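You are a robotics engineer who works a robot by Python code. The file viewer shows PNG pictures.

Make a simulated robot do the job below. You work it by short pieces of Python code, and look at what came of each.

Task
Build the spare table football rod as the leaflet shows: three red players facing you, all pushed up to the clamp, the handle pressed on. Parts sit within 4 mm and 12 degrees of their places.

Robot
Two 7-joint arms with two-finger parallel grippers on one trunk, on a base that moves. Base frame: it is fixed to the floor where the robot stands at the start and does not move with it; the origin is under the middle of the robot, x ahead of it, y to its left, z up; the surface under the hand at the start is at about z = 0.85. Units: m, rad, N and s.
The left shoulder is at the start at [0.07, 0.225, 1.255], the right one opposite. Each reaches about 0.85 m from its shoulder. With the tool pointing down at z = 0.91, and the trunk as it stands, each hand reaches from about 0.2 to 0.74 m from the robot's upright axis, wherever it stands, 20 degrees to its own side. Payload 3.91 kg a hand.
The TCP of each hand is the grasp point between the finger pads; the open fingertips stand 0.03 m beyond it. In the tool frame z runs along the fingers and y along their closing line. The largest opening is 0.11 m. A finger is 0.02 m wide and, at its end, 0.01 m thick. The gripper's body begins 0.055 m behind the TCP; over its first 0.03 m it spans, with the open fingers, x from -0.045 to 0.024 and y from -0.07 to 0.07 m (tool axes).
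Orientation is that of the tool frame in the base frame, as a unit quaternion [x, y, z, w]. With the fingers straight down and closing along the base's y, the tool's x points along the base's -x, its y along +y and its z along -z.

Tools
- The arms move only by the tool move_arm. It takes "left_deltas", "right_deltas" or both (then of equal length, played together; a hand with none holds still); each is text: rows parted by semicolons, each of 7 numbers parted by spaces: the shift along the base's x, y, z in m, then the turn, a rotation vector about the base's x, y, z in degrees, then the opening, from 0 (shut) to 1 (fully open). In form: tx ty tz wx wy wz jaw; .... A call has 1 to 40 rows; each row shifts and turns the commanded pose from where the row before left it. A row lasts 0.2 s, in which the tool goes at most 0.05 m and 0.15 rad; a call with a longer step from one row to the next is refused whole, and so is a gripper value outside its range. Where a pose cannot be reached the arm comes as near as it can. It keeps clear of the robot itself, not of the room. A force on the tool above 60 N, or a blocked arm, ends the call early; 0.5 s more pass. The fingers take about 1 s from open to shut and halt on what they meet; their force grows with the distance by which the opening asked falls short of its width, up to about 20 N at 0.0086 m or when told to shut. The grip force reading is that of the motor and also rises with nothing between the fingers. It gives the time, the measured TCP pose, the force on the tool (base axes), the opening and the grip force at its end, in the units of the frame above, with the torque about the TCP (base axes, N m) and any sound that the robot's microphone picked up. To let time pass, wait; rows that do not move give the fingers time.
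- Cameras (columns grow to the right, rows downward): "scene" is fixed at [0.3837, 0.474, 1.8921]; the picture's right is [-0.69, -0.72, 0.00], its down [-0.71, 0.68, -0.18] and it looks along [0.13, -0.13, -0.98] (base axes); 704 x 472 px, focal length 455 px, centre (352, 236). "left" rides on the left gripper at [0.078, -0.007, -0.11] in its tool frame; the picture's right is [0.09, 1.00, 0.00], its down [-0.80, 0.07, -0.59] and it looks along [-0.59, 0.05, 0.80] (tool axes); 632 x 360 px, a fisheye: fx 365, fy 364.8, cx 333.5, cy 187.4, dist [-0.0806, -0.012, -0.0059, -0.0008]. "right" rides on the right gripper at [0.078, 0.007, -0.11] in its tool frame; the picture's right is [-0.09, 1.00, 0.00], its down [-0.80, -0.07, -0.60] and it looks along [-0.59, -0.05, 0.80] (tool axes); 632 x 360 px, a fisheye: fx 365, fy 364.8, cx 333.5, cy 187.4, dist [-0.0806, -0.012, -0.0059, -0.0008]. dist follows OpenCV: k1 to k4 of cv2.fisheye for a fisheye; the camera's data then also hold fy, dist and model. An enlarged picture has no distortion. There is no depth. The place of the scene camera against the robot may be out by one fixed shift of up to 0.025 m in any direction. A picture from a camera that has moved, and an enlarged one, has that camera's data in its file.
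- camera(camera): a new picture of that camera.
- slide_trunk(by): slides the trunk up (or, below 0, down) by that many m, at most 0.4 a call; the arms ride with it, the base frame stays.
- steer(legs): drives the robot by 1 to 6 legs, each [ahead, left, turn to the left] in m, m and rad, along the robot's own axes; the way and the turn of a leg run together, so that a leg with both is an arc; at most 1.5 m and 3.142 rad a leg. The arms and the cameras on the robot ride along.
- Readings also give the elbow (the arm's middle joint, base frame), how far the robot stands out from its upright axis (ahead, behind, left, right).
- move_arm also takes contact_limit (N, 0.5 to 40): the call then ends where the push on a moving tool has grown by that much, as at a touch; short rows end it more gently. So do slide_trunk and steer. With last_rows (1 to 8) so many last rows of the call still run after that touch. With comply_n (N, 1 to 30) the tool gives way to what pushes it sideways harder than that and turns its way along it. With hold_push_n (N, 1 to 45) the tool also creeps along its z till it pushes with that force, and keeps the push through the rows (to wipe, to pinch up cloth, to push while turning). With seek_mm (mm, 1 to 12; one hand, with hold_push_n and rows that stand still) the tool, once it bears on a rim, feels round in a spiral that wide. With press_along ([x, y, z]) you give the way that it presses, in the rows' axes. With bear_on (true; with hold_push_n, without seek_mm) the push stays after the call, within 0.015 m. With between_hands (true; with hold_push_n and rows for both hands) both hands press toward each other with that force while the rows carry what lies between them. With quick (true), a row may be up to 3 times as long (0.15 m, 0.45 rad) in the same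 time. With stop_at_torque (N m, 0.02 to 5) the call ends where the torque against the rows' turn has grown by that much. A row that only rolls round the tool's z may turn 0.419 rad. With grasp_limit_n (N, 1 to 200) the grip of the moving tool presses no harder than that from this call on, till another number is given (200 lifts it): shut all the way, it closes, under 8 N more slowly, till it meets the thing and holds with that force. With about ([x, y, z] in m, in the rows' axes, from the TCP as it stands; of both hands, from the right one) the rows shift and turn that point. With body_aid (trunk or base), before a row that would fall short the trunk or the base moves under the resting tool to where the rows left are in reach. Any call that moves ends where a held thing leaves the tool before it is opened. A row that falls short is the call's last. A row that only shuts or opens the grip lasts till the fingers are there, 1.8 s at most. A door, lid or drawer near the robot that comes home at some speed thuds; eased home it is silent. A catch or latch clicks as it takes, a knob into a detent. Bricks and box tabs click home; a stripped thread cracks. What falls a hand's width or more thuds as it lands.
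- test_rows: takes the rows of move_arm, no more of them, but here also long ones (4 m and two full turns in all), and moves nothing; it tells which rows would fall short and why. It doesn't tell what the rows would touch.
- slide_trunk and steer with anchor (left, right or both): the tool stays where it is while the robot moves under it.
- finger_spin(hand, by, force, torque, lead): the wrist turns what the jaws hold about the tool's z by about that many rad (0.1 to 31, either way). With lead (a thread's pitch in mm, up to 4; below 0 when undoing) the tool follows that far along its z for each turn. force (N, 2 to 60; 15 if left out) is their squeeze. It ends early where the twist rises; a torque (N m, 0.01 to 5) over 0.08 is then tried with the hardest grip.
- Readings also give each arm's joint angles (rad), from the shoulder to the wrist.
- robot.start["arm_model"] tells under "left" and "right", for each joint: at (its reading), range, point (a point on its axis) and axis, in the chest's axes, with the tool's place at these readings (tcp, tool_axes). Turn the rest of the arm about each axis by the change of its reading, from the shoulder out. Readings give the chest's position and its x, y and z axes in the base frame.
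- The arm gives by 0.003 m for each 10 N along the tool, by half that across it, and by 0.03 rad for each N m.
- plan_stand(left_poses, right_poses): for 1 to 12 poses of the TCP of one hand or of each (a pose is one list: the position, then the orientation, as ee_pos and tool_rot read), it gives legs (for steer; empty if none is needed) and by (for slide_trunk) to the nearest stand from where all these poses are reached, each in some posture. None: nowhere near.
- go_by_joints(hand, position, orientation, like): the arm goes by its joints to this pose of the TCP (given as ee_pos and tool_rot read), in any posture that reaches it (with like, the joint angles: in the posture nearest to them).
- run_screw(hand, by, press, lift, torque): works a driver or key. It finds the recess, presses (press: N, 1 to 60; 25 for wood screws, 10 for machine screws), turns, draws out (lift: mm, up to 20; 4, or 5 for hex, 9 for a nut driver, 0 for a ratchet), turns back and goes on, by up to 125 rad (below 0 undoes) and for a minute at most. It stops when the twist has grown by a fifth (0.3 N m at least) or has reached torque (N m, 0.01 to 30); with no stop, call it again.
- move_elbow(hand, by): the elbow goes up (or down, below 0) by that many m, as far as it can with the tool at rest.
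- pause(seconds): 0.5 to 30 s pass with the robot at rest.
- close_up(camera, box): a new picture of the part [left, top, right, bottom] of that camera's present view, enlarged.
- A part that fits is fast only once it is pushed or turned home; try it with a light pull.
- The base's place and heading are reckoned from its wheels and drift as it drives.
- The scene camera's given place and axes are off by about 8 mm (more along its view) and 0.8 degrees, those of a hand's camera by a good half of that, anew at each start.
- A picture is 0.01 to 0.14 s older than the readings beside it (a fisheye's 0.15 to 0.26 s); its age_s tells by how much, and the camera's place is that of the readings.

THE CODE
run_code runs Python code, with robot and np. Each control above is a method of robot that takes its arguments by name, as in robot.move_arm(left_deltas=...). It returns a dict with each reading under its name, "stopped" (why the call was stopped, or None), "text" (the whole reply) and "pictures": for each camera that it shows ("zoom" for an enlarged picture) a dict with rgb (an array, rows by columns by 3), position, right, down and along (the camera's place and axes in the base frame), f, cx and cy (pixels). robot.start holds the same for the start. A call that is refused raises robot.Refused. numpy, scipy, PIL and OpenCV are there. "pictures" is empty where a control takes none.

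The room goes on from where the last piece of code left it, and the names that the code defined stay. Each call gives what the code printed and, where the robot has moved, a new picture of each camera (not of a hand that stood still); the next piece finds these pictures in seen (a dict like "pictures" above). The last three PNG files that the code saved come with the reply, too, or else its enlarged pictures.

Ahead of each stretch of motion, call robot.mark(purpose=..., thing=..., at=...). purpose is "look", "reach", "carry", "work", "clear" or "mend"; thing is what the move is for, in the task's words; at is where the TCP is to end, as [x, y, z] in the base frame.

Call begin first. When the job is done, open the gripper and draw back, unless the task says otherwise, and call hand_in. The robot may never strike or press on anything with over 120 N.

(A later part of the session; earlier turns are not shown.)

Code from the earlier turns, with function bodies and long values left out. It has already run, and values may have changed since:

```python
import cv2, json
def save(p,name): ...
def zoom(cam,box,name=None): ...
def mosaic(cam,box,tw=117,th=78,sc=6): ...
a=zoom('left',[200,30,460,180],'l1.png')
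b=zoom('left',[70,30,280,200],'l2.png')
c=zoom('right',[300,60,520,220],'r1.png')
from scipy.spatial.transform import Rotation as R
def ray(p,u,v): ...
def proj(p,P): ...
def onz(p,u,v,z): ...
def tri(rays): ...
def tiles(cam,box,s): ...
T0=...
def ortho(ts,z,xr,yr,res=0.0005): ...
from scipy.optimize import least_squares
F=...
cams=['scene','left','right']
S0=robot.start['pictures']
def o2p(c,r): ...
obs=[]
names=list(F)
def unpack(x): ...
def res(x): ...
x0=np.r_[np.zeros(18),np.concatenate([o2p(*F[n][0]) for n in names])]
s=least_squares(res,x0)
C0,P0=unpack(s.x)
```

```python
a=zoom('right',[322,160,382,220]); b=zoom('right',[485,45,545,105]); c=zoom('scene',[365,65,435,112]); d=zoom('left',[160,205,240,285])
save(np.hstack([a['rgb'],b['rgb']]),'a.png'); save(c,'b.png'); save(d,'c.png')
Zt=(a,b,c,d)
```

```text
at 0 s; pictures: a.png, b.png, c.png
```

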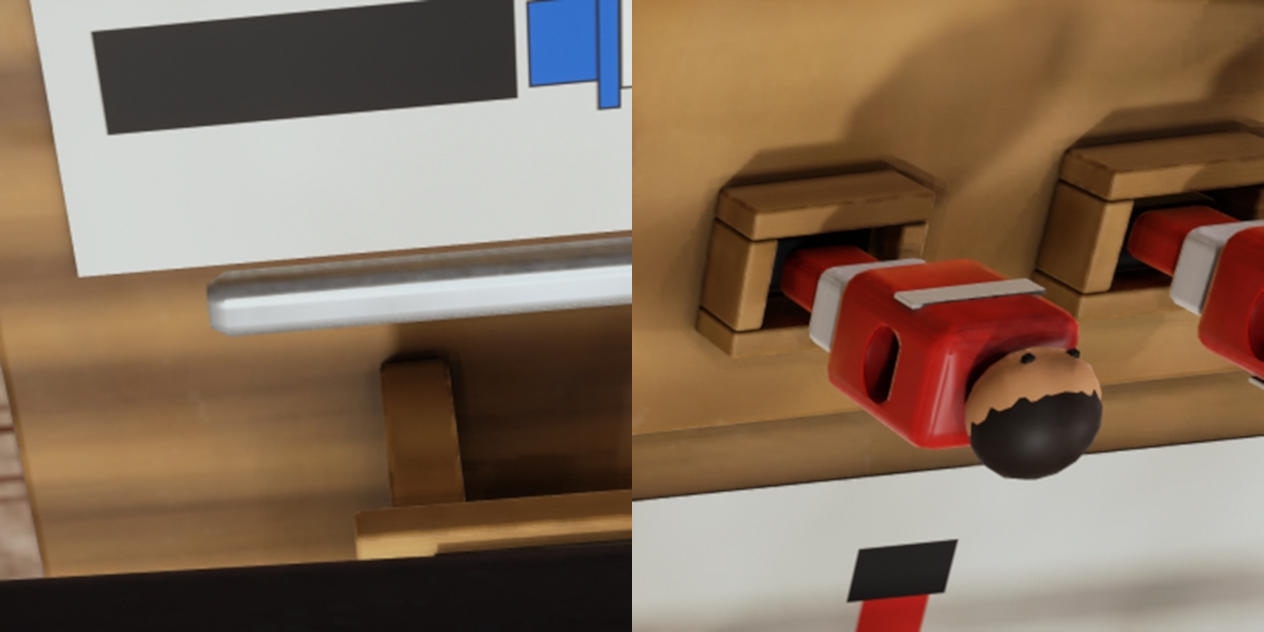

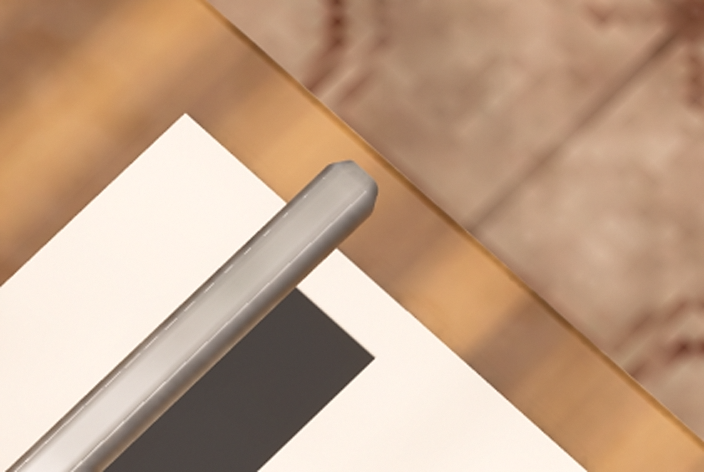

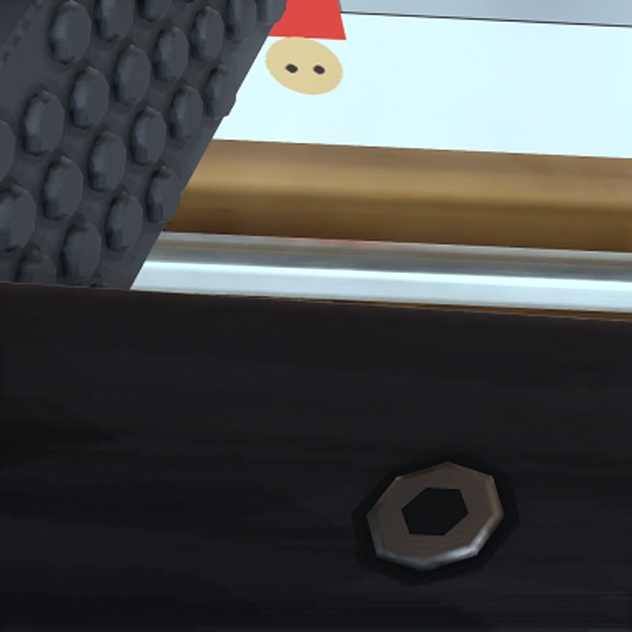

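```python
def corr(p,c):
    q=dict(p); Rr=R.from_rotvec(c[3:])
    q['position']=np.array(p['position'])+c[:3]
    for k in ('right','down','along'): q[k]=Rr.apply(np.array(p[k]))
    return q
tip,e=tri([ray(corr(Zt[0],C0[2]),208,305),ray(corr(Zt[2],C0[0]),363,173)]); print(tip,e)
T0c={k:[corr(p,C0[i]) for p in T0[k]] for i,k in enumerate(cams)}
ims=[ortho(T0c[k],tip[2],(0.63,0.72),(0.0,0.8)) for k in cams]
save(np.vstack(ims),'a.png')
```

```text
[0.6616 0.0563 0.9844] [0.000709586191000865, 0.000709586191000894]
at 0 s; pictures: a.png
```

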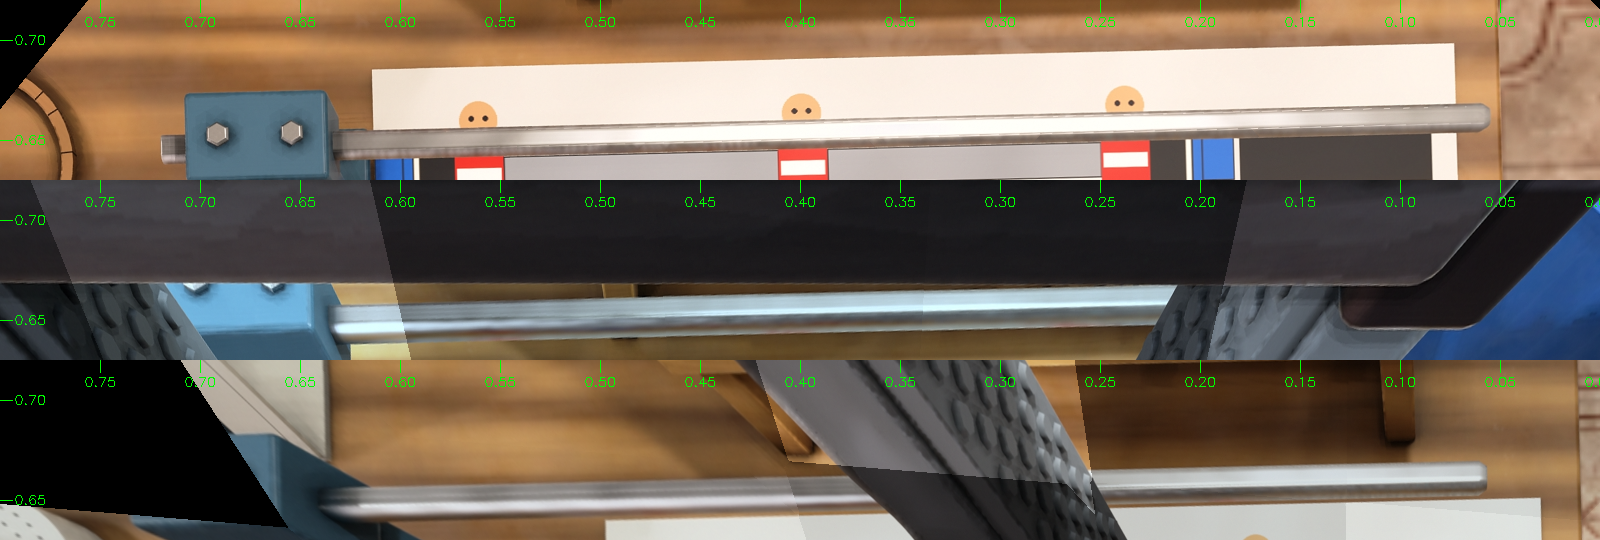

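```python
AM=robot.start['arm_model']
def fk(side,q,chest=None):
    m=AM[side]; Rm=np.eye(3); t=np.zeros(3); pts=[];axs=[]
    for i in range(7):
        a=np.array(m['axis'][i]);a=a/np.linalg.norm(a);p=np.array(m['point'][i])
        pts.append(Rm@p+t);axs.append(Rm@a)
        Ri=R.from_rotvec(a*(q[i]-m['at'][i])).as_matrix()
        t=Rm@(p-Ri@p)+t; Rm=Rm@Ri
    P=Rm@np.array(m['tcp'])+t; Rt=Rm@np.array(m['tool_axes']).T
    c=np.array([0.0043,0.0023,1.2548]) if chest is None else np.array(chest)
    return P+c,Rt,np.array(pts)+c,np.array(axs)
def ik(side,P,Rt,q0,chest=None,w=0.002):
    lo,hi=np.array(AM[side]['range']).T
    def f(q):
        p,r,_,_=fk(side,q,chest)
        return np.r_[p-P,0.2*R.from_matrix(r@Rt.T).as_rotvec(),w*(q-q0)]
    s=least_squares(f,np.clip(q0,lo+1e-3,hi-1e-3),bounds=(lo,hi))
    return s.x,np.linalg.norm(s.fun[:6])
def frame(z,x):
    z=np.array(z,float);z/=np.linalg.norm(z);x=np.array(x,float);x-=z*(x@z);x/=np.linalg.norm(x)
    return np.stack([x,np.cross(z,x),z],1)
d2r=np.pi/180
def pickR(th,psi):
    th*=d2r;psi*=d2r
    return frame([np.sin(th)*np.cos(psi),np.sin(th)*np.sin(psi),-np.cos(th)],[np.cos(th)*np.cos(psi),np.cos(th)*np.sin(psi),np.sin(th)])
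def rodR(th,phi,lead):
    th*=d2r;phi*=d2r; s=-1 if lead else 1
    return frame([np.sin(th)*np.cos(phi),s*np.cos(th),-np.sin(th)*np.sin(phi)],[np.cos(th)*np.cos(phi),-s*np.sin(th),-np.cos(th)*np.sin(phi)])
rng=np.random.default_rng(0)
def sols(side,P,Rt,chest,n=14):
    lo,hi=np.array(AM[side]['range']).T; out=[]
    for i in range(n):
        q,e=ik(side,np.array(P),Rt,rng.uniform(lo,hi),chest,w=1e-4)
        if e<2e-3: out.append((np.min(np.minimum(q-lo,hi-q)),q))
    out.sort(key=lambda a:-a[0]); return out
ch=[0.0843,0.0823,1.2548]
import time
t=time.time()
for nm,side,P,Rt in [('b1 pick','left',[0.40,0.5,0.895],pickR(55,0)),('b1 pick-40','left',[0.40,0.5,0.895],pickR(55,-40)),('b1 pick-80','left',[0.40,0.5,0.895],pickR(55,-80)),
   ('rod lead 45','left',[0.65,0.04,0.99],rodR(55,45,True)),('rod lead 90','left',[0.65,0.04,0.99],rodR(55,90,True)),
   ('pl tip -y','left',[0.66,0.03,0.99],pickR(0,-90)),('pl tip +y','left',[0.66,0.03,0.99],pickR(0,90)),('pl clamp -y','left',[0.65,0.57,0.99],pickR(0,-90)),('pl clamp +y','left',[0.65,0.57,0.99],pickR(0,90)),
   ('w2','right',[0.40,0.355,0.89],pickR(40,30)),('w2 60','right',[0.40,0.355,0.89],pickR(40,70)),('trail45','right',[0.65,0.03,0.99],rodR(40,45,False)),('trail90','right',[0.66,0.03,0.99],rodR(40,90,False)),
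   ('tube','right',[0.66,-0.04,0.99],pickR(0,-90)),('tube+y','right',[0.66,-0.04,0.99],pickR(0,90))]:
    so=sols(side,P,Rt,ch,8); print(nm,len(so))
    for m,q in so[:3]: print('   %.2f'%m,q.round(2),fk(side,q,ch)[2][3].round(2))
print(time.time()-t)
print(robot.test_rows(left_deltas='0.1 0 -0.2 0 0 90 1; 0.15 0.1 0 0 0 0 1'))
```

```text
b1 pick 5
   0.32 [ 0.01  1.83 -1.46  2.19  0.88 -0.26 -1.83] [0.15 0.6  1.31]
   0.31 [ 0.61  1.85 -1.95  2.2   0.73 -0.21 -1.89] [0.11 0.6  1.31]
   0.05 [-1.11  0.39  0.66  2.22 -0.41 -0.14 -2.43] [-0.08  0.43  1.12]
b1 pick-40 4
   0.61 [-0.49  1.95 -1.    1.89  0.86  0.41 -1.86] [0.2  0.59 1.33]
   0.59 [ 0.22  1.88 -1.47  1.92  0.52  0.5  -2.02] [0.14 0.6  1.33]
   0.10 [ 1.96  0.92  2.4   1.81  1.37  0.16 -1.66] [0.31 0.55 1.31]
b1 pick-80 2
   0.46 [-0.32  1.81 -0.69  1.63 -0.06  1.07 -2.54] [0.18 0.6  1.31]
   0.02 [ 2.55  1.25  2.55  1.62  0.3   1.06 -2.32] [0.21 0.59 1.32]
rod lead 45 4
   0.76 [ 0.77  0.51 -0.95  1.75 -0.66 -0.6   0.11] [0.35 0.44 1.07]
   0.74 [ 1.26  0.62 -1.57  1.77 -0.43 -0.44  0.49] [0.39 0.46 1.18]
   0.73 [ 0.61  0.4  -0.75  1.74 -0.73 -0.67 -0.05] [0.32 0.41 1.03]
rod lead 90 2
   0.32 [ 1.86  0.26 -2.25  1.37 -0.37  0.58  1.43] [0.44 0.37 1.33]
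   0.18 [ 1.27  0.3  -1.19  1.16 -1.28  0.06  0.76] [0.43 0.37 1.18]
pl tip -y 4
   0.11 [ 1.94 -0.29 -2.45  0.96 -0.85  0.82 -1.74] [0.42 0.21 1.34]
   0.06 [ 0.79 -0.33 -0.46  1.09  0.31 -1.95  1.83] [0.36 0.2  1.07]
   0.06 [ 0.8  -0.33 -0.47  1.08  0.36 -1.95  1.8 ] [0.36 0.2  1.07]
pl tip +y 5
   0.15 [ 1.79 -0.26 -2.17  0.78 -1.24  0.61  1.07] [0.43 0.21 1.31]
   0.04 [ 0.77 -0.36 -0.34  1.11 -0.02 -1.94 -1.06] [0.36 0.19 1.07]
   0.00 [ 1.65 -0.26 -1.85  0.59 -1.47  0.3   0.85] [0.44 0.21 1.27]
pl clamp -y 2
   0.00 [-1.02  2.56  0.09  1.13 -0.58  0.85 -2.49] [0.38 0.47 1.37]
   0.00 [ 1.66  0.16  1.8   0.76  1.47  0.24 -0.92] [0.44 0.37 1.28]
pl clamp +y 7
   0.06 [-1.06  2.5   0.24  1.08 -0.78  0.8   0.5 ] [0.37 0.48 1.36]
   0.04 [ 1.73  0.81 -2.    0.78 -1.43  0.3  -0.03] [0.37 0.51 1.28]
   0.01 [ 1.7   0.81 -1.92  0.76 -1.46  0.25 -0.05] [0.37 0.51 1.28]
w2 6
   0.20 [ 0.62 -0.2  -1.61  1.5   0.07 -1.38 -2.01] [ 0.32 -0.07  1.02]
   0.18 [ 0.71 -0.22 -1.59  1.48 -0.41 -1.36 -1.54] [ 0.34 -0.06  1.04]
   0.07 [ 0.92 -0.33 -1.65  1.4  -0.95 -1.23 -0.89] [ 0.37 -0.03  1.09]
w2 60 4
   0.33 [ 0.84 -0.07 -1.51  1.55 -0.7  -0.78 -1.85] [ 0.37 -0.1   1.06]
   0.33 [ 0.91 -0.07 -1.57  1.55 -0.7  -0.74 -1.76] [ 0.39 -0.1   1.07]
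   0.10 [-0.09 -0.3  -0.95  1.6   0.06 -1.14  2.73] [ 0.14 -0.04  0.97]
trail45 5
   0.76 [ 0.89  0.87 -1.14  1.75 -0.49  0.01  0.15] [ 0.32 -0.36  1.13]
   0.74 [ 1.27  0.92 -1.65  1.77 -0.23  0.07  0.34] [ 0.34 -0.37  1.19]
   0.64 [ 1.47  0.89 -1.92  1.77 -0.08  0.08  0.44] [ 0.35 -0.37  1.23]
trail90 1
   0.77 [ 1.5   0.65 -1.74  1.35 -0.7   0.62  0.92] [ 0.4  -0.31  1.23]
tube 2
   0.00 [ 2.09  0.11 -2.57  1.37 -0.73  0.68  1.29] [ 0.42 -0.17  1.39]
   0.00 [ 1.67  0.32 -1.76  1.14 -1.47  0.15  0.82] [ 0.44 -0.22  1.28]
tube+y 2
   0.00 [ 1.67  0.32 -1.77  1.15 -1.47  0.15 -2.32] [ 0.44 -0.22  1.28]
   0.00 [ 2.09  0.11 -2.57  1.37 -0.73  0.68 -1.86] [ 0.42 -0.17  1.39]
59.780224561691284
{'stopped': None, 'text': 'left hand would fall short: row 1, 2 (row 1: joint 5, 7 at its end (1 is at the shoulder); short by 0.072 m and 0.524 rad; another posture of the arm reaches the last pose; with body_aid the robot looks for a place from which the rows are in reach)', 'left hand would fall short': 'row 1, 2 (row 1: joint 5, 7 at its end (1 is at the shoulder); short by 0.072 m and 0.524 rad; another posture of the arm reaches the last pose; with body_aid the robot looks for a place from which the rows are in reach)', 'pictures': {}}
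at 0 s; pictures: scene
```

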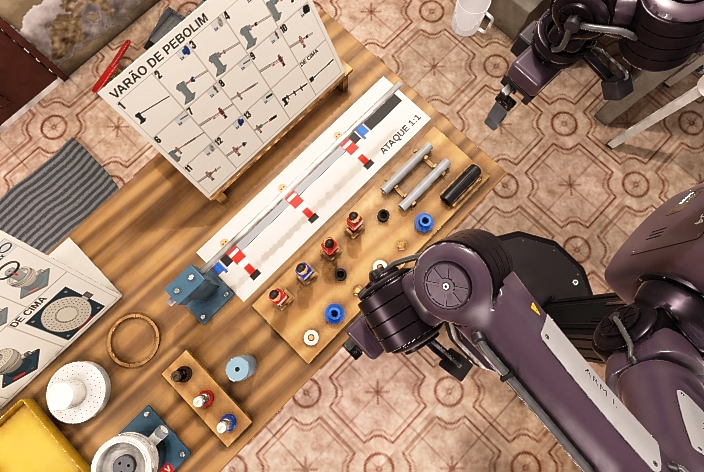

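```python
def skew(a): return np.array([[0,-a[2],a[1]],[a[2],0,-a[0]],[-a[1],a[0],0]])
KM={}
for s_ in AM:
    m=AM[s_]; A=np.array(m['axis']);A/=np.linalg.norm(A,axis=1)[:,None]
    KM[s_]=dict(A=A,K=np.array([skew(a) for a in A]),P=np.array(m['point']),at=np.array(m['at']),tcp=np.array(m['tcp']),T=R.from_matrix(np.array(m['tool_axes']).T).as_matrix(),lo=np.array(m['range'])[:,0],hi=np.array(m['range'])[:,1])
def fkb(side,Q):
    k=KM[side];n=len(Q);Rm=np.tile(np.eye(3),(n,1,1));t=np.zeros((n,3));pts=np.zeros((n,7,3));axs=np.zeros((n,7,3))
    D=Q-k['at']
    for i in range(7):
        pts[:,i]=Rm@k['P'][i]+t;axs[:,i]=Rm@k['A'][i]
        Ri=np.eye(3)+np.sin(D[:,i])[:,None,None]*k['K'][i]+(1-np.cos(D[:,i]))[:,None,None]*(k['K'][i]@k['K'][i])
        Rm=Rm@Ri; t=pts[:,i]-Rm@k['P'][i]
    return Rm@k['tcp']+t,Rm@k['T'],pts,axs
def ikb(side,P,Rt,Q,it=80,gain=0.15):
    # P in chest frame (n,3), Rt (n,3,3); pushes away from limits in null space
    k=KM[side];Q=Q.copy()
    for j in range(it):
        p,r,pts,axs=fkb(side,Q)
        e=np.concatenate([P-p,0.25*R.from_matrix(Rt@r.transpose(0,2,1)).as_rotvec()],1)
        J=np.concatenate([np.cross(axs,p[:,None]-pts),0.25*axs],2).transpose(0,2,1)
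        Ji=J.transpose(0,2,1)@np.linalg.inv(J@J.transpose(0,2,1)+(1e-3 if j<it//2 else 2e-5)*np.eye(6))
        g=np.exp(-(Q-k['lo'])/0.25)-np.exp(-(k['hi']-Q)/0.25)
        g=g*gain*(j<it-8)
        dq=(Ji@e[...,None])[...,0]+g-(Ji@(J@g[...,None]))[...,0]
        dq*=np.minimum(1,0.4/np.maximum(np.abs(dq).max(1),1e-9))[:,None]
        Q=np.clip(Q+dq,k['lo'],k['hi'])
    p,r,pts,axs=fkb(side,Q)
    e=np.linalg.norm(P-p,axis=1)+0.25*R.from_matrix(Rt@r.transpose(0,2,1)).magnitude()
    return Q,e,np.minimum(Q-k['lo'],k['hi']-Q).min(1),pts
NAT={'left':np.array([1.0,0.5,-1.3,1.5,-0.6,0.2,0.0]),'right':np.array([1.2,0.6,-1.5,1.5,-0.6,0.3,0.3])}
def tochest(P,Rt,st):
    Rz=R.from_euler('z',st[2]).as_matrix()
    return (np.array(P)-[st[0],st[1],0])@Rz-np.array([0.0043,0.0023,1.2548+st[3]]),Rz.T@Rt
def margin(side,poses,stands):
    Ps=[];Rs=[]
    for st in stands:
        for P,Rt in poses:
            a,b=tochest(P,Rt,st);Ps.append(a);Rs.append(b)
    Ps=np.array(Ps);Rs=np.array(Rs);best=np.full(len(Ps),-1.0);QB=np.zeros((len(Ps),7))
    for j7 in (-1.5,1.5):
        q=NAT[side].copy();q[6]=j7
        Q,e,m,_=ikb(side,Ps,Rs,np.tile(q,(len(Ps),1)))
        m=np.where(e<1e-3,m,-1);s=m>best;best[s]=m[s];QB[s]=Q[s]
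    return best.reshape(len(stands),-1),QB.reshape(len(stands),-1,7)
def leanR(a,camy):
    # closing along x; a>0: tool points toward +y (trailing); camy: side of camera
    a*=d2r; return frame([0,np.sin(a),-np.cos(a)],[0,camy*np.cos(a),camy*np.sin(a)])
stands=[(x,y,h*d2r,z) for x in (0.06,0.11) for y in (0.0,0.08,0.16) for h in (0,-15) for z in (0,0.07,0.14)]
LP=[([0.662,0.03,0.99],leanR(0,-1)),([0.662,0.03,0.99],leanR(0,1)),([0.655,0.3,0.99],leanR(0,1)),([0.649,0.57,0.99],leanR(0,-1)),([0.649,0.57,0.99],leanR(0,1)),([0.515,0.56,0.95],leanR(0,1)),([0.52,0.333,0.95],leanR(0,-1)),([0.40,0.5,0.895],pickR(55,-20)),([0.40,0.572,0.89],pickR(50,-20))]
RP=[([0.662,-0.04,0.99],leanR(0,-1)),([0.66,0.2,0.99],leanR(0,-1)),([0.535,0.15,0.893],leanR(0,-1)),([0.535,0.15,0.893],leanR(20,-1)),([0.42,0.08,0.893],leanR(0,-1)),([0.40,0.355,0.89],pickR(40,60)),([0.65,0.17,0.99],rodR(40,60,False))]
t=time.time()
mL,QL=margin('left',LP,stands);mR,QR=margin('right',RP,stands);print(time.time()-t)
for st,a,b in zip(stands,mL,mR): print(np.round(st,2),a.round(2),b.round(2))
```

```text
2.0512378215789795
[0.06 0.   0.   0.  ] [0.32 0.31 0.24 0.27 0.29 0.13 0.21 0.69 0.72] [ 0.31 -1.    0.01  0.38  0.3   0.05  0.63]
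[0.06 0.   0.   0.07] [0.32 0.32 0.3  0.43 0.44 0.28 0.32 0.76 0.86] [ 0.32 -1.    0.    0.34  0.31  0.03  0.58]
[0.06 0.   0.   0.14] [0.25 0.26 0.36 0.25 0.24 0.42 0.45 0.71 0.79] [ 0.29 -1.    0.01  0.24  0.32 -1.    0.5 ]
[ 0.06  0.   -0.26  0.  ] [ 0.3   0.3   0.12 -1.    0.09  0.58  0.03  0.37  0.27] [-1.   -1.   -1.   -1.    0.02 -1.    0.2 ]
[ 0.06  0.   -0.26  0.07] [0.34 0.33 0.23 0.23 0.26 0.51 0.25 0.2  0.2 ] [-1.   -1.   -1.   -1.    0.11 -1.    0.13]
[ 0.06  0.   -0.26  0.14] [0.38 0.37 0.34 0.45 0.42 0.54 0.4  0.26 0.3 ] [-1.   -1.   -1.   -1.    0.13 -1.   -1.  ]
[0.06 0.08 0.   0.  ] [0.05 0.05 0.27 0.03 0.16 0.13 0.27 0.46 0.63] [ 0.3  -1.    0.28  0.55  0.4   0.3   0.86]
[0.06 0.08 0.   0.07] [0.05 0.07 0.32 0.08 0.27 0.27 0.34 0.67 0.83] [ 0.32 -1.    0.26  0.58  0.38  0.31  0.81]
[0.06 0.08 0.   0.14] [0.08 0.09 0.36 0.46 0.26 0.42 0.42 0.75 0.85] [ 0.35 -1.    0.22  0.52  0.39  0.27  0.73]
[ 0.06  0.08 -0.26  0.  ] [ 0.31  0.31  0.18 -1.    0.05  0.56  0.07  0.41  0.52] [ 0.04 -1.   -1.    0.23  0.25  0.09  0.44]
[ 0.06  0.08 -0.26  0.07] [0.34 0.33 0.26 0.   0.19 0.49 0.24 0.3  0.38] [ 0.09 -1.   -1.    0.19  0.26  0.09  0.38]
[ 0.06  0.08 -0.26  0.14] [0.36 0.35 0.35 0.08 0.35 0.53 0.42 0.32 0.37] [ 0.1  -1.   -1.    0.08  0.28  0.04  0.28]
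[0.06 0.16 0.   0.  ] [-1.   -1.    0.3   0.2   0.19  0.16  0.33  0.29  0.42] [0.28 0.09 0.38 0.55 0.38 0.56 0.95]
[0.06 0.16 0.   0.07] [-1.   -1.    0.33  0.23  0.27  0.28  0.36  0.5   0.62] [0.32 0.09 0.38 0.59 0.39 0.57 0.93]
[0.06 0.16 0.   0.14] [-1.   -1.    0.36  0.24  0.35  0.41  0.41  0.75  0.85] [0.36 0.12 0.39 0.65 0.42 0.54 0.91]
[ 0.06  0.16 -0.26  0.  ] [0.29 0.29 0.24 0.09 0.06 0.47 0.19 0.31 0.46] [ 0.19 -1.    0.16  0.46  0.4   0.32  0.64]
[ 0.06  0.16 -0.26  0.07] [0.27 0.27 0.3  0.15 0.2  0.35 0.29 0.35 0.46] [ 0.17 -1.    0.15  0.43  0.38  0.35  0.59]
[ 0.06  0.16 -0.26  0.14] [0.18 0.24 0.36 0.19 0.34 0.49 0.4  0.38 0.44] [ 0.23 -1.    0.13  0.35  0.38  0.31  0.49]
[0.11 0.   0.   0.  ] [0.36 0.35 0.23 0.01 0.13 0.05 0.16 0.66 0.67] [ 0.35 -1.    0.07  0.43  0.27  0.06  0.71]
[0.11 0.   0.   0.07] [0.36 0.35 0.3  0.08 0.25 0.25 0.28 0.6  0.68] [ 0.35 -1.    0.05  0.39  0.29  0.06  0.67]
[0.11 0.   0.   0.14] [0.37 0.35 0.36 0.36 0.29 0.43 0.43 0.56 0.62] [ 0.36 -1.    0.08  0.36  0.35 -1.    0.6 ]
[ 0.11  0.   -0.26  0.  ] [ 0.31  0.31  0.06 -1.    0.49  0.51  0.2   0.19  0.19] [ 0.04 -1.   -1.    0.07  0.04 -1.    0.33]
[ 0.11  0.   -0.26  0.07] [0.34 0.34 0.19 0.04 0.16 0.67 0.32 0.04 0.1 ] [ 0.01 -1.   -1.    0.05  0.21 -1.    0.29]
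[ 0.11  0.   -0.26  0.14] [0.38 0.37 0.33 0.15 0.35 0.75 0.41 0.18 0.22] [ 0.04 -1.   -1.   -1.    0.22 -1.    0.21]
[0.11 0.08 0.   0.  ] [0.23 0.23 0.28 0.05 0.14 0.05 0.23 0.42 0.59] [ 0.33 -1.    0.32  0.55  0.41  0.31  0.84]
[0.11 0.08 0.   0.07] [0.21 0.21 0.32 0.09 0.25 0.24 0.31 0.64 0.75] [ 0.35 -1.    0.31  0.58  0.37  0.33  0.91]
[0.11 0.08 0.   0.14] [0.16 0.16 0.37 0.13 0.35 0.43 0.41 0.61 0.7 ] [0.37 0.   0.3  0.61 0.41 0.3  0.83]
[ 0.11  0.08 -0.26  0.  ] [ 0.34  0.34  0.15 -1.   -1.    0.49  0.02  0.25  0.34] [ 0.27 -1.   -1.    0.32  0.26  0.13  0.56]
[ 0.11  0.08 -0.26  0.07] [ 0.36  0.35  0.24 -1.    0.13  0.66  0.23  0.13  0.18] [ 0.26 -1.    0.01  0.31  0.28  0.15  0.52]
[ 0.11  0.08 -0.26  0.14] [0.38 0.37 0.34 0.03 0.33 0.72 0.44 0.22 0.25] [ 0.21 -1.    0.04  0.26  0.36  0.11  0.45]
[0.11 0.16 0.   0.  ] [-1.   -1.    0.32  0.21  0.17  0.09  0.31  0.24  0.37] [0.29 0.26 0.4  0.55 0.33 0.55 0.77]
[0.11 0.16 0.   0.07] [-1.   -1.    0.35  0.27  0.26  0.25  0.35  0.47  0.58] [0.33 0.26 0.39 0.59 0.38 0.58 0.86]
[0.11 0.16 0.   0.14] [-1.   -1.    0.37  0.26  0.35  0.41  0.4   0.63  0.73] [0.37 0.21 0.4  0.66 0.41 0.55 0.93]
[ 0.11  0.16 -0.26  0.  ] [ 0.34  0.34  0.23 -1.   -1.    0.45  0.15  0.23  0.38] [ 0.32 -1.    0.23  0.54  0.41  0.36  0.77]
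[ 0.11  0.16 -0.26  0.07] [0.34 0.34 0.29 0.16 0.14 0.55 0.26 0.18 0.27] [ 0.33 -1.    0.23  0.52  0.38  0.39  0.72]
[ 0.11  0.16 -0.26  0.14] [0.35 0.34 0.36 0.18 0.32 0.62 0.39 0.27 0.31] [ 0.35 -1.    0.21  0.48  0.38  0.37  0.65]
at 0 s; pictures: none, as the robot has not moved
```

```python
zb=zoom('scene',[440,170,704,400],'a.png'); zg=zoom('scene',[460,0,660,140],'b.png')
stands=[(x,y,h*d2r,z) for x in (0.075,) for y in (0.03,0.06,0.09,0.12) for h in (0,-5,-10) for z in (0.08,0.13,0.17)]
RP[1]=([0.66,0.12,0.99],leanR(0,-1))
mL,QL=margin('left',LP,stands);mR,QR=margin('right',RP,stands)
for st,a,b in zip(stands,mL,mR): print(np.round(st,2),a.round(2),b.round(2))
```

```text
[0.08 0.03 0.   0.08] [0.27 0.28 0.31 0.3  0.2  0.29 0.33 0.72 0.82] [0.33 0.01 0.1  0.44 0.36 0.15 0.69]
[0.08 0.03 0.   0.13] [0.23 0.23 0.35 0.49 0.11 0.4  0.41 0.69 0.77] [0.34 0.03 0.11 0.41 0.35 0.11 0.64]
[0.08 0.03 0.   0.17] [0.18 0.22 0.39 0.46 0.43 0.49 0.49 0.69 0.76] [0.36 0.   0.11 0.35 0.39 0.05 0.58]
[ 0.08  0.03 -0.09  0.08] [0.34 0.33 0.3  0.05 0.27 0.27 0.3  0.55 0.63] [ 0.32 -1.    0.    0.33  0.31  0.07  0.56]
[ 0.08  0.03 -0.09  0.13] [0.36 0.34 0.35 0.32 0.33 0.41 0.4  0.52 0.58] [ 0.28 -1.    0.03  0.27  0.32  0.03  0.5 ]
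[ 0.08  0.03 -0.09  0.17] [0.37 0.35 0.39 0.45 0.21 0.51 0.49 0.54 0.59] [ 0.28 -1.   -1.    0.2   0.34 -1.    0.44]
[ 0.08  0.03 -0.17  0.08] [0.35 0.34 0.28 0.02 0.24 0.31 0.27 0.37 0.42] [ 0.13 -1.   -1.    0.19  0.22  0.    0.42]
[ 0.08  0.03 -0.17  0.13] [0.37 0.35 0.34 0.12 0.36 0.45 0.4  0.37 0.41] [ 0.15 -1.   -1.    0.13  0.26 -1.    0.36]
[ 0.08  0.03 -0.17  0.17] [0.38 0.37 0.39 0.32 0.41 0.56 0.47 0.41 0.45] [ 0.15 -1.   -1.    0.06  0.29 -1.    0.28]
[0.08 0.06 0.   0.08] [0.16 0.16 0.32 0.07 0.27 0.29 0.34 0.73 0.84] [0.34 0.07 0.21 0.54 0.37 0.25 0.78]
[0.08 0.06 0.   0.13] [0.11 0.15 0.36 0.28 0.36 0.4  0.41 0.7  0.8 ] [0.35 0.09 0.18 0.5  0.37 0.22 0.72]
[0.08 0.06 0.   0.17] [0.13 0.16 0.39 0.47 0.22 0.48 0.48 0.7  0.78] [0.37 0.09 0.19 0.45 0.43 0.17 0.67]
[ 0.08  0.06 -0.09  0.08] [0.33 0.32 0.31 0.04 0.26 0.27 0.31 0.58 0.67] [ 0.33 -1.    0.08  0.41  0.36  0.18  0.64]
[ 0.08  0.06 -0.09  0.13] [0.31 0.31 0.35 0.08 0.35 0.41 0.4  0.55 0.62] [ 0.34 -1.    0.1   0.38  0.35  0.15  0.59]
[ 0.08  0.06 -0.09  0.17] [0.25 0.26 0.39 0.3  0.43 0.51 0.48 0.56 0.62] [ 0.32 -1.    0.09  0.32  0.39  0.1   0.53]
[ 0.08  0.06 -0.17  0.08] [0.34 0.34 0.29 0.02 0.23 0.31 0.28 0.4  0.47] [ 0.23 -1.   -1.    0.3   0.31  0.11  0.51]
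[ 0.08  0.06 -0.17  0.13] [0.36 0.35 0.35 0.07 0.33 0.45 0.39 0.4  0.45] [ 0.21 -1.    0.01  0.24  0.32  0.07  0.45]
[ 0.08  0.06 -0.17  0.17] [0.37 0.36 0.39 0.16 0.42 0.56 0.49 0.43 0.47] [ 0.21 -1.   -1.    0.17  0.34  0.02  0.38]
[0.08 0.09 0.   0.08] [0.04 0.06 0.33 0.11 0.27 0.29 0.34 0.67 0.82] [0.34 0.16 0.31 0.59 0.38 0.35 0.86]
[0.08 0.09 0.   0.13] [0.07 0.09 0.36 0.14 0.35 0.39 0.4  0.72 0.82] [0.36 0.16 0.28 0.59 0.38 0.32 0.81]
[0.08 0.09 0.   0.17] [0.07 0.09 0.39 0.31 0.42 0.48 0.46 0.71 0.8 ] [0.37 0.16 0.27 0.54 0.4  0.28 0.75]
[ 0.08  0.09 -0.09  0.08] [0.23 0.23 0.32 0.08 0.26 0.27 0.32 0.59 0.69] [0.33 0.03 0.2  0.5  0.37 0.28 0.73]
[ 0.08  0.09 -0.09  0.13] [0.18 0.18 0.36 0.12 0.34 0.41 0.4  0.57 0.65] [0.34 0.05 0.17 0.46 0.37 0.25 0.67]
[ 0.08  0.09 -0.09  0.17] [0.16 0.2  0.39 0.15 0.41 0.5  0.46 0.58 0.64] [0.36 0.05 0.18 0.42 0.43 0.21 0.61]
[ 0.08  0.09 -0.17  0.08] [0.34 0.33 0.3  0.05 0.23 0.3  0.29 0.42 0.51] [ 0.31 -1.    0.06  0.39  0.36  0.21  0.59]
[ 0.08  0.09 -0.17  0.13] [0.35 0.34 0.35 0.09 0.33 0.45 0.39 0.42 0.48] [ 0.26 -1.    0.09  0.34  0.35  0.18  0.53]
[ 0.08  0.09 -0.17  0.17] [0.32 0.33 0.39 0.13 0.4  0.55 0.47 0.45 0.5 ] [ 0.27 -1.    0.08  0.28  0.39  0.14  0.47]
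[0.08 0.12 0.   0.08] [-1.    0.01  0.33  0.16  0.27  0.29  0.35  0.6   0.73] [0.33 0.28 0.36 0.59 0.39 0.45 0.92]
[0.08 0.12 0.   0.13] [0.01 0.02 0.36 0.18 0.34 0.39 0.4  0.72 0.83] [0.36 0.24 0.36 0.63 0.4  0.42 0.88]
[0.08 0.12 0.   0.17] [-1.   -1.    0.38  0.2   0.4   0.47  0.45  0.72  0.82] [0.38 0.24 0.35 0.63 0.42 0.39 0.82]
[ 0.08  0.12 -0.09  0.08] [0.09 0.09 0.33 0.14 0.26 0.27 0.33 0.6  0.7 ] [0.33 0.08 0.28 0.58 0.38 0.37 0.8 ]
[ 0.08  0.12 -0.09  0.13] [0.09 0.13 0.36 0.17 0.33 0.4  0.39 0.58 0.67] [0.35 0.11 0.26 0.55 0.39 0.35 0.75]
[ 0.08  0.12 -0.09  0.17] [0.1  0.13 0.39 0.19 0.4  0.5  0.45 0.59 0.67] [0.37 0.12 0.25 0.5  0.4  0.31 0.69]
[ 0.08  0.12 -0.17  0.08] [0.3  0.3  0.31 0.11 0.23 0.29 0.3  0.44 0.54] [ 0.32 -1.    0.19  0.46  0.37  0.3   0.67]
[ 0.08  0.12 -0.17  0.13] [0.25 0.25 0.35 0.14 0.33 0.44 0.39 0.44 0.51] [0.34 0.01 0.15 0.43 0.37 0.28 0.61]
[ 0.08  0.12 -0.17  0.17] [0.18 0.24 0.39 0.17 0.4  0.54 0.46 0.47 0.52] [ 0.28 -1.    0.16  0.38  0.38  0.24  0.55]
at 0 s; pictures: a.png, b.png
```

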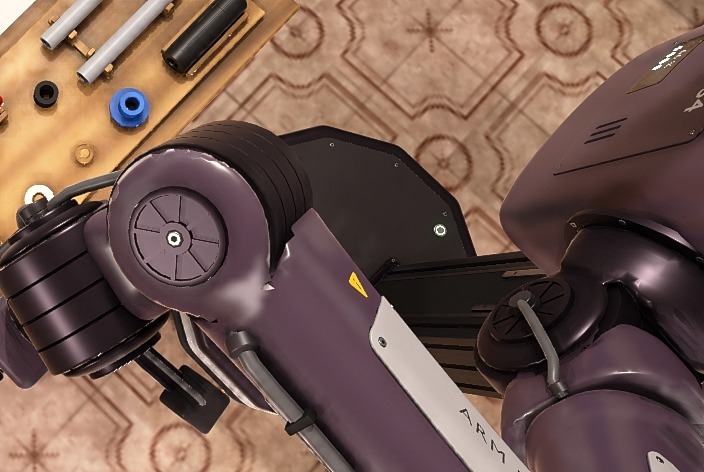

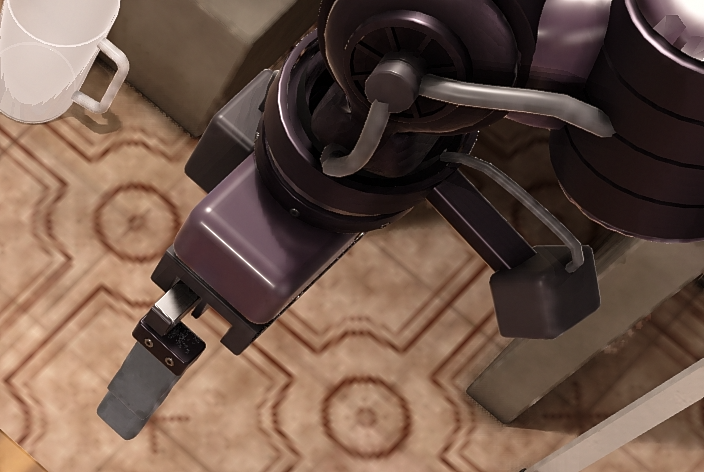

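```python
for z in (0.15,0.25):
    print([np.round(onz(corr(zb,C0[0]),u,v,z)[:2],3) for u,v in [(280,137),(322,127),(400,148),(455,203),(476,255)]])
def show(r,keys=None):
    print('t=%.1f stopped=%s'%(r['clock'],r['stopped']))
    for s_ in ('left','right'):
        if s_+'_ee_pos' in r and (keys is None or s_ in keys):
            print(s_,np.array(r[s_+'_ee_pos']),np.array(r[s_+'_tool_rot']),'F',r[s_+'_wrist_force'],'T',r[s_+'_torque'],'gap',r[s_+'_finger_gap'],r[s_+'_grip_force'],'q',r[s_+'_joint angles'])
robot.mark(purpose='reach',thing='the rod and the tray of parts',at=[0.46,0.49,1.39])
r=robot.slide_trunk(by=0.14); print(r['text'])
r=robot.steer(legs=[[0.08,0.08,-0.087]]); print(r['text'])
```

```text
[array([ 0.21 , -0.147]), array([ 0.168, -0.219]), array([ 0.038, -0.295]), array([-0.102, -0.29 ]), array([-0.193, -0.245])]
[array([ 0.219, -0.111]), array([ 0.179, -0.178]), array([ 0.057, -0.25 ]), array([-0.075, -0.246]), array([-0.16 , -0.203])]
clock: 2.3
left_ee_pos: [0.347, 0.4448, 1.3882]
left_tool_rot: [-0.001, 1.0, -0.001, -0.002]
left_wrist_force: [0.4, 0.0, 0.0]
left_torque: [0.01, -0.02, 0.01]
left_finger_gap: 0.1099
left_grip_force: 0.0
left_joint angles: [0.188, 2.48, -0.052, 1.855, -1.461, 0.908, 1.791]
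left_elbow: [0.0437, 0.4107, 1.6311]
right_ee_pos: [0.4381, 0.0779, 1.4182]
right_tool_rot: [0.001, 1.0, -0.002, 0.0]
right_wrist_force: [-0.3, 0.5, -0.1]
right_torque: [0.02, -0.01, -0.01]
right_finger_gap: 0.1099
right_grip_force: 0.1
right_joint angles: [2.782, -0.171, -2.267, 1.407, -0.723, 1.312, -2.972]
right_elbow: [0.1858, -0.1585, 1.6633]
trunk travel left (down, up): [-0.89, 0.05]
robot x, y, heading: [0.0001, -0.0006, -0.001]
stands out: [0.483, 0.265, 0.515, 0.285]
chest position: [0.0042, 0.0042, 1.3942]
chest axes: [[1.0, 0.0, -0.0031], [0.0, 1.0, -0.0023], [0.0031, 0.0023, 1.0]]
clock: 4.1
left_ee_pos: [0.4736, 0.4909, 1.3878]
left_tool_rot: [0.043, 0.999, -0.002, -0.003]
left_wrist_force: [-0.2, 0.7, -0.1]
left_torque: [-0.01, 0.01, -0.01]
left_finger_gap: 0.1099
left_grip_force: 0.0
left_joint angles: [0.206, 2.48, -0.063, 1.861, -1.468, 0.908, 1.78]
left_elbow: [0.1607, 0.4805, 1.6296]
right_ee_pos: [0.5325, 0.1168, 1.4182]
right_tool_rot: [0.045, 0.999, -0.003, -0.003]
right_wrist_force: [-0.1, -0.4, -0.3]
right_torque: [0.02, 0.03, -0.02]
right_finger_gap: 0.1099
right_grip_force: 0.2
right_joint angles: [2.793, -0.169, -2.257, 1.414, -0.726, 1.314, -2.967]
right_elbow: [0.253, -0.099, 1.6653]
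trunk travel left (down, up): [-0.889, 0.051]
robot x, y, heading: [0.0832, 0.0796, -0.084]
stands out: [0.488, 0.265, 0.517, 0.285]
chest position: [0.0968, 0.0786, 1.3936]
chest axes: [[0.9961, -0.0883, -0.0092], [0.0882, 0.9961, -0.0024], [0.0094, 0.0016, 1.0]]
at 4 s; pictures: scene, right, left
```

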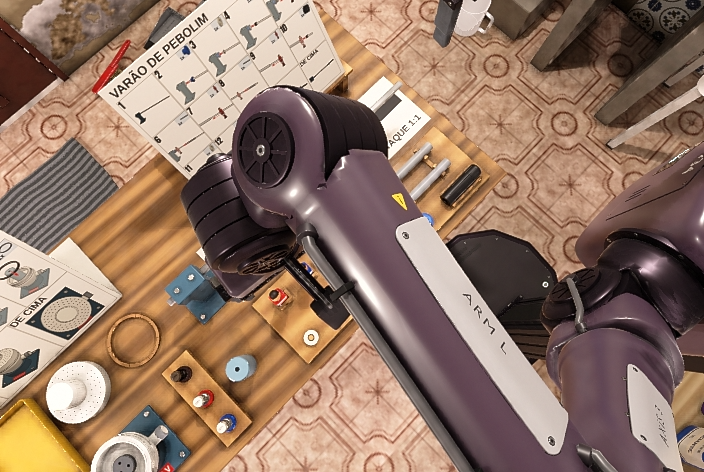

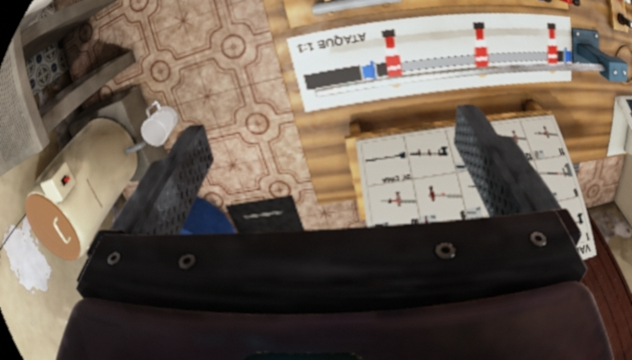

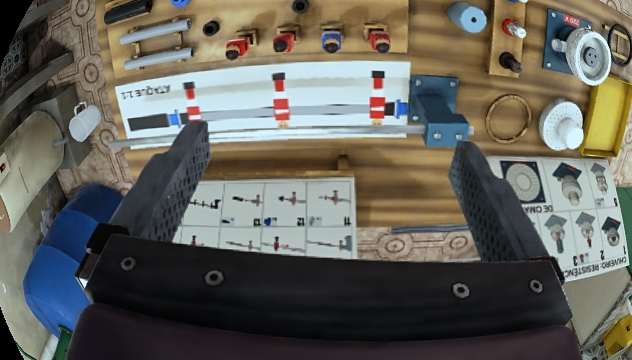

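```python
LAST=r
T1={'left':tiles('left',[100,0,480,170],(105,105)),'right':tiles('right',[285,0,620,130],(105,105))}
ZP=0.8514
REFx=(0.56,0.76);REFy=(-0.01,0.65);RES=0.00025
def ortho2(ts,z,xr,yr,res):
    xs=xr[1]-(np.arange(int(round((xr[1]-xr[0])/res)))+0.5)*res; ys=yr[1]-(np.arange(int(round((yr[1]-yr[0])/res)))+0.5)*res
    X,Y=np.meshgrid(xs,ys,indexing='ij')
    P=np.stack([X.ravel(),Y.ravel(),np.full(X.size,z)],-1)
    out=np.zeros(X.shape+(3,),np.uint8); best=np.full(X.shape,-1.0)
    for p in ts:
        uv=proj(p,P).reshape(X.shape+(2,)).astype(np.float32)-0.5
        h,w=p['rgb'].shape[:2]
        m=np.minimum(np.minimum(uv[...,0],w-1-uv[...,0]),np.minimum(uv[...,1],h-1-uv[...,1]))
        m[((P-p['position'])@p['along']).reshape(X.shape)<=0]=-1
        s=(m>best)&(m>0)
        if not s.any(): continue
        im=cv2.remap(p['rgb'],uv[...,0],uv[...,1],cv2.INTER_LINEAR)
        out[s]=im[s]; best[s]=m[s]
    return out
refS=ortho2(T0c['scene'],ZP,REFx,REFy,RES)
refR=ortho2(T0c['right'],ZP,REFx,REFy,RES)
refL=ortho2(T0c['left'],ZP,REFx,REFy,RES)
save(cv2.resize(np.vstack([refS,refL,refR]),None,fx=0.6,fy=0.6,interpolation=cv2.INTER_AREA),'a.png')
save(cv2.resize(np.vstack([ortho2(T1[k],ZP,REFx,REFy,RES) for k in T1]),None,fx=0.6,fy=0.6,interpolation=cv2.INTER_AREA),'b.png')
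```

```text
at 4 s; pictures: a.png, b.png
```

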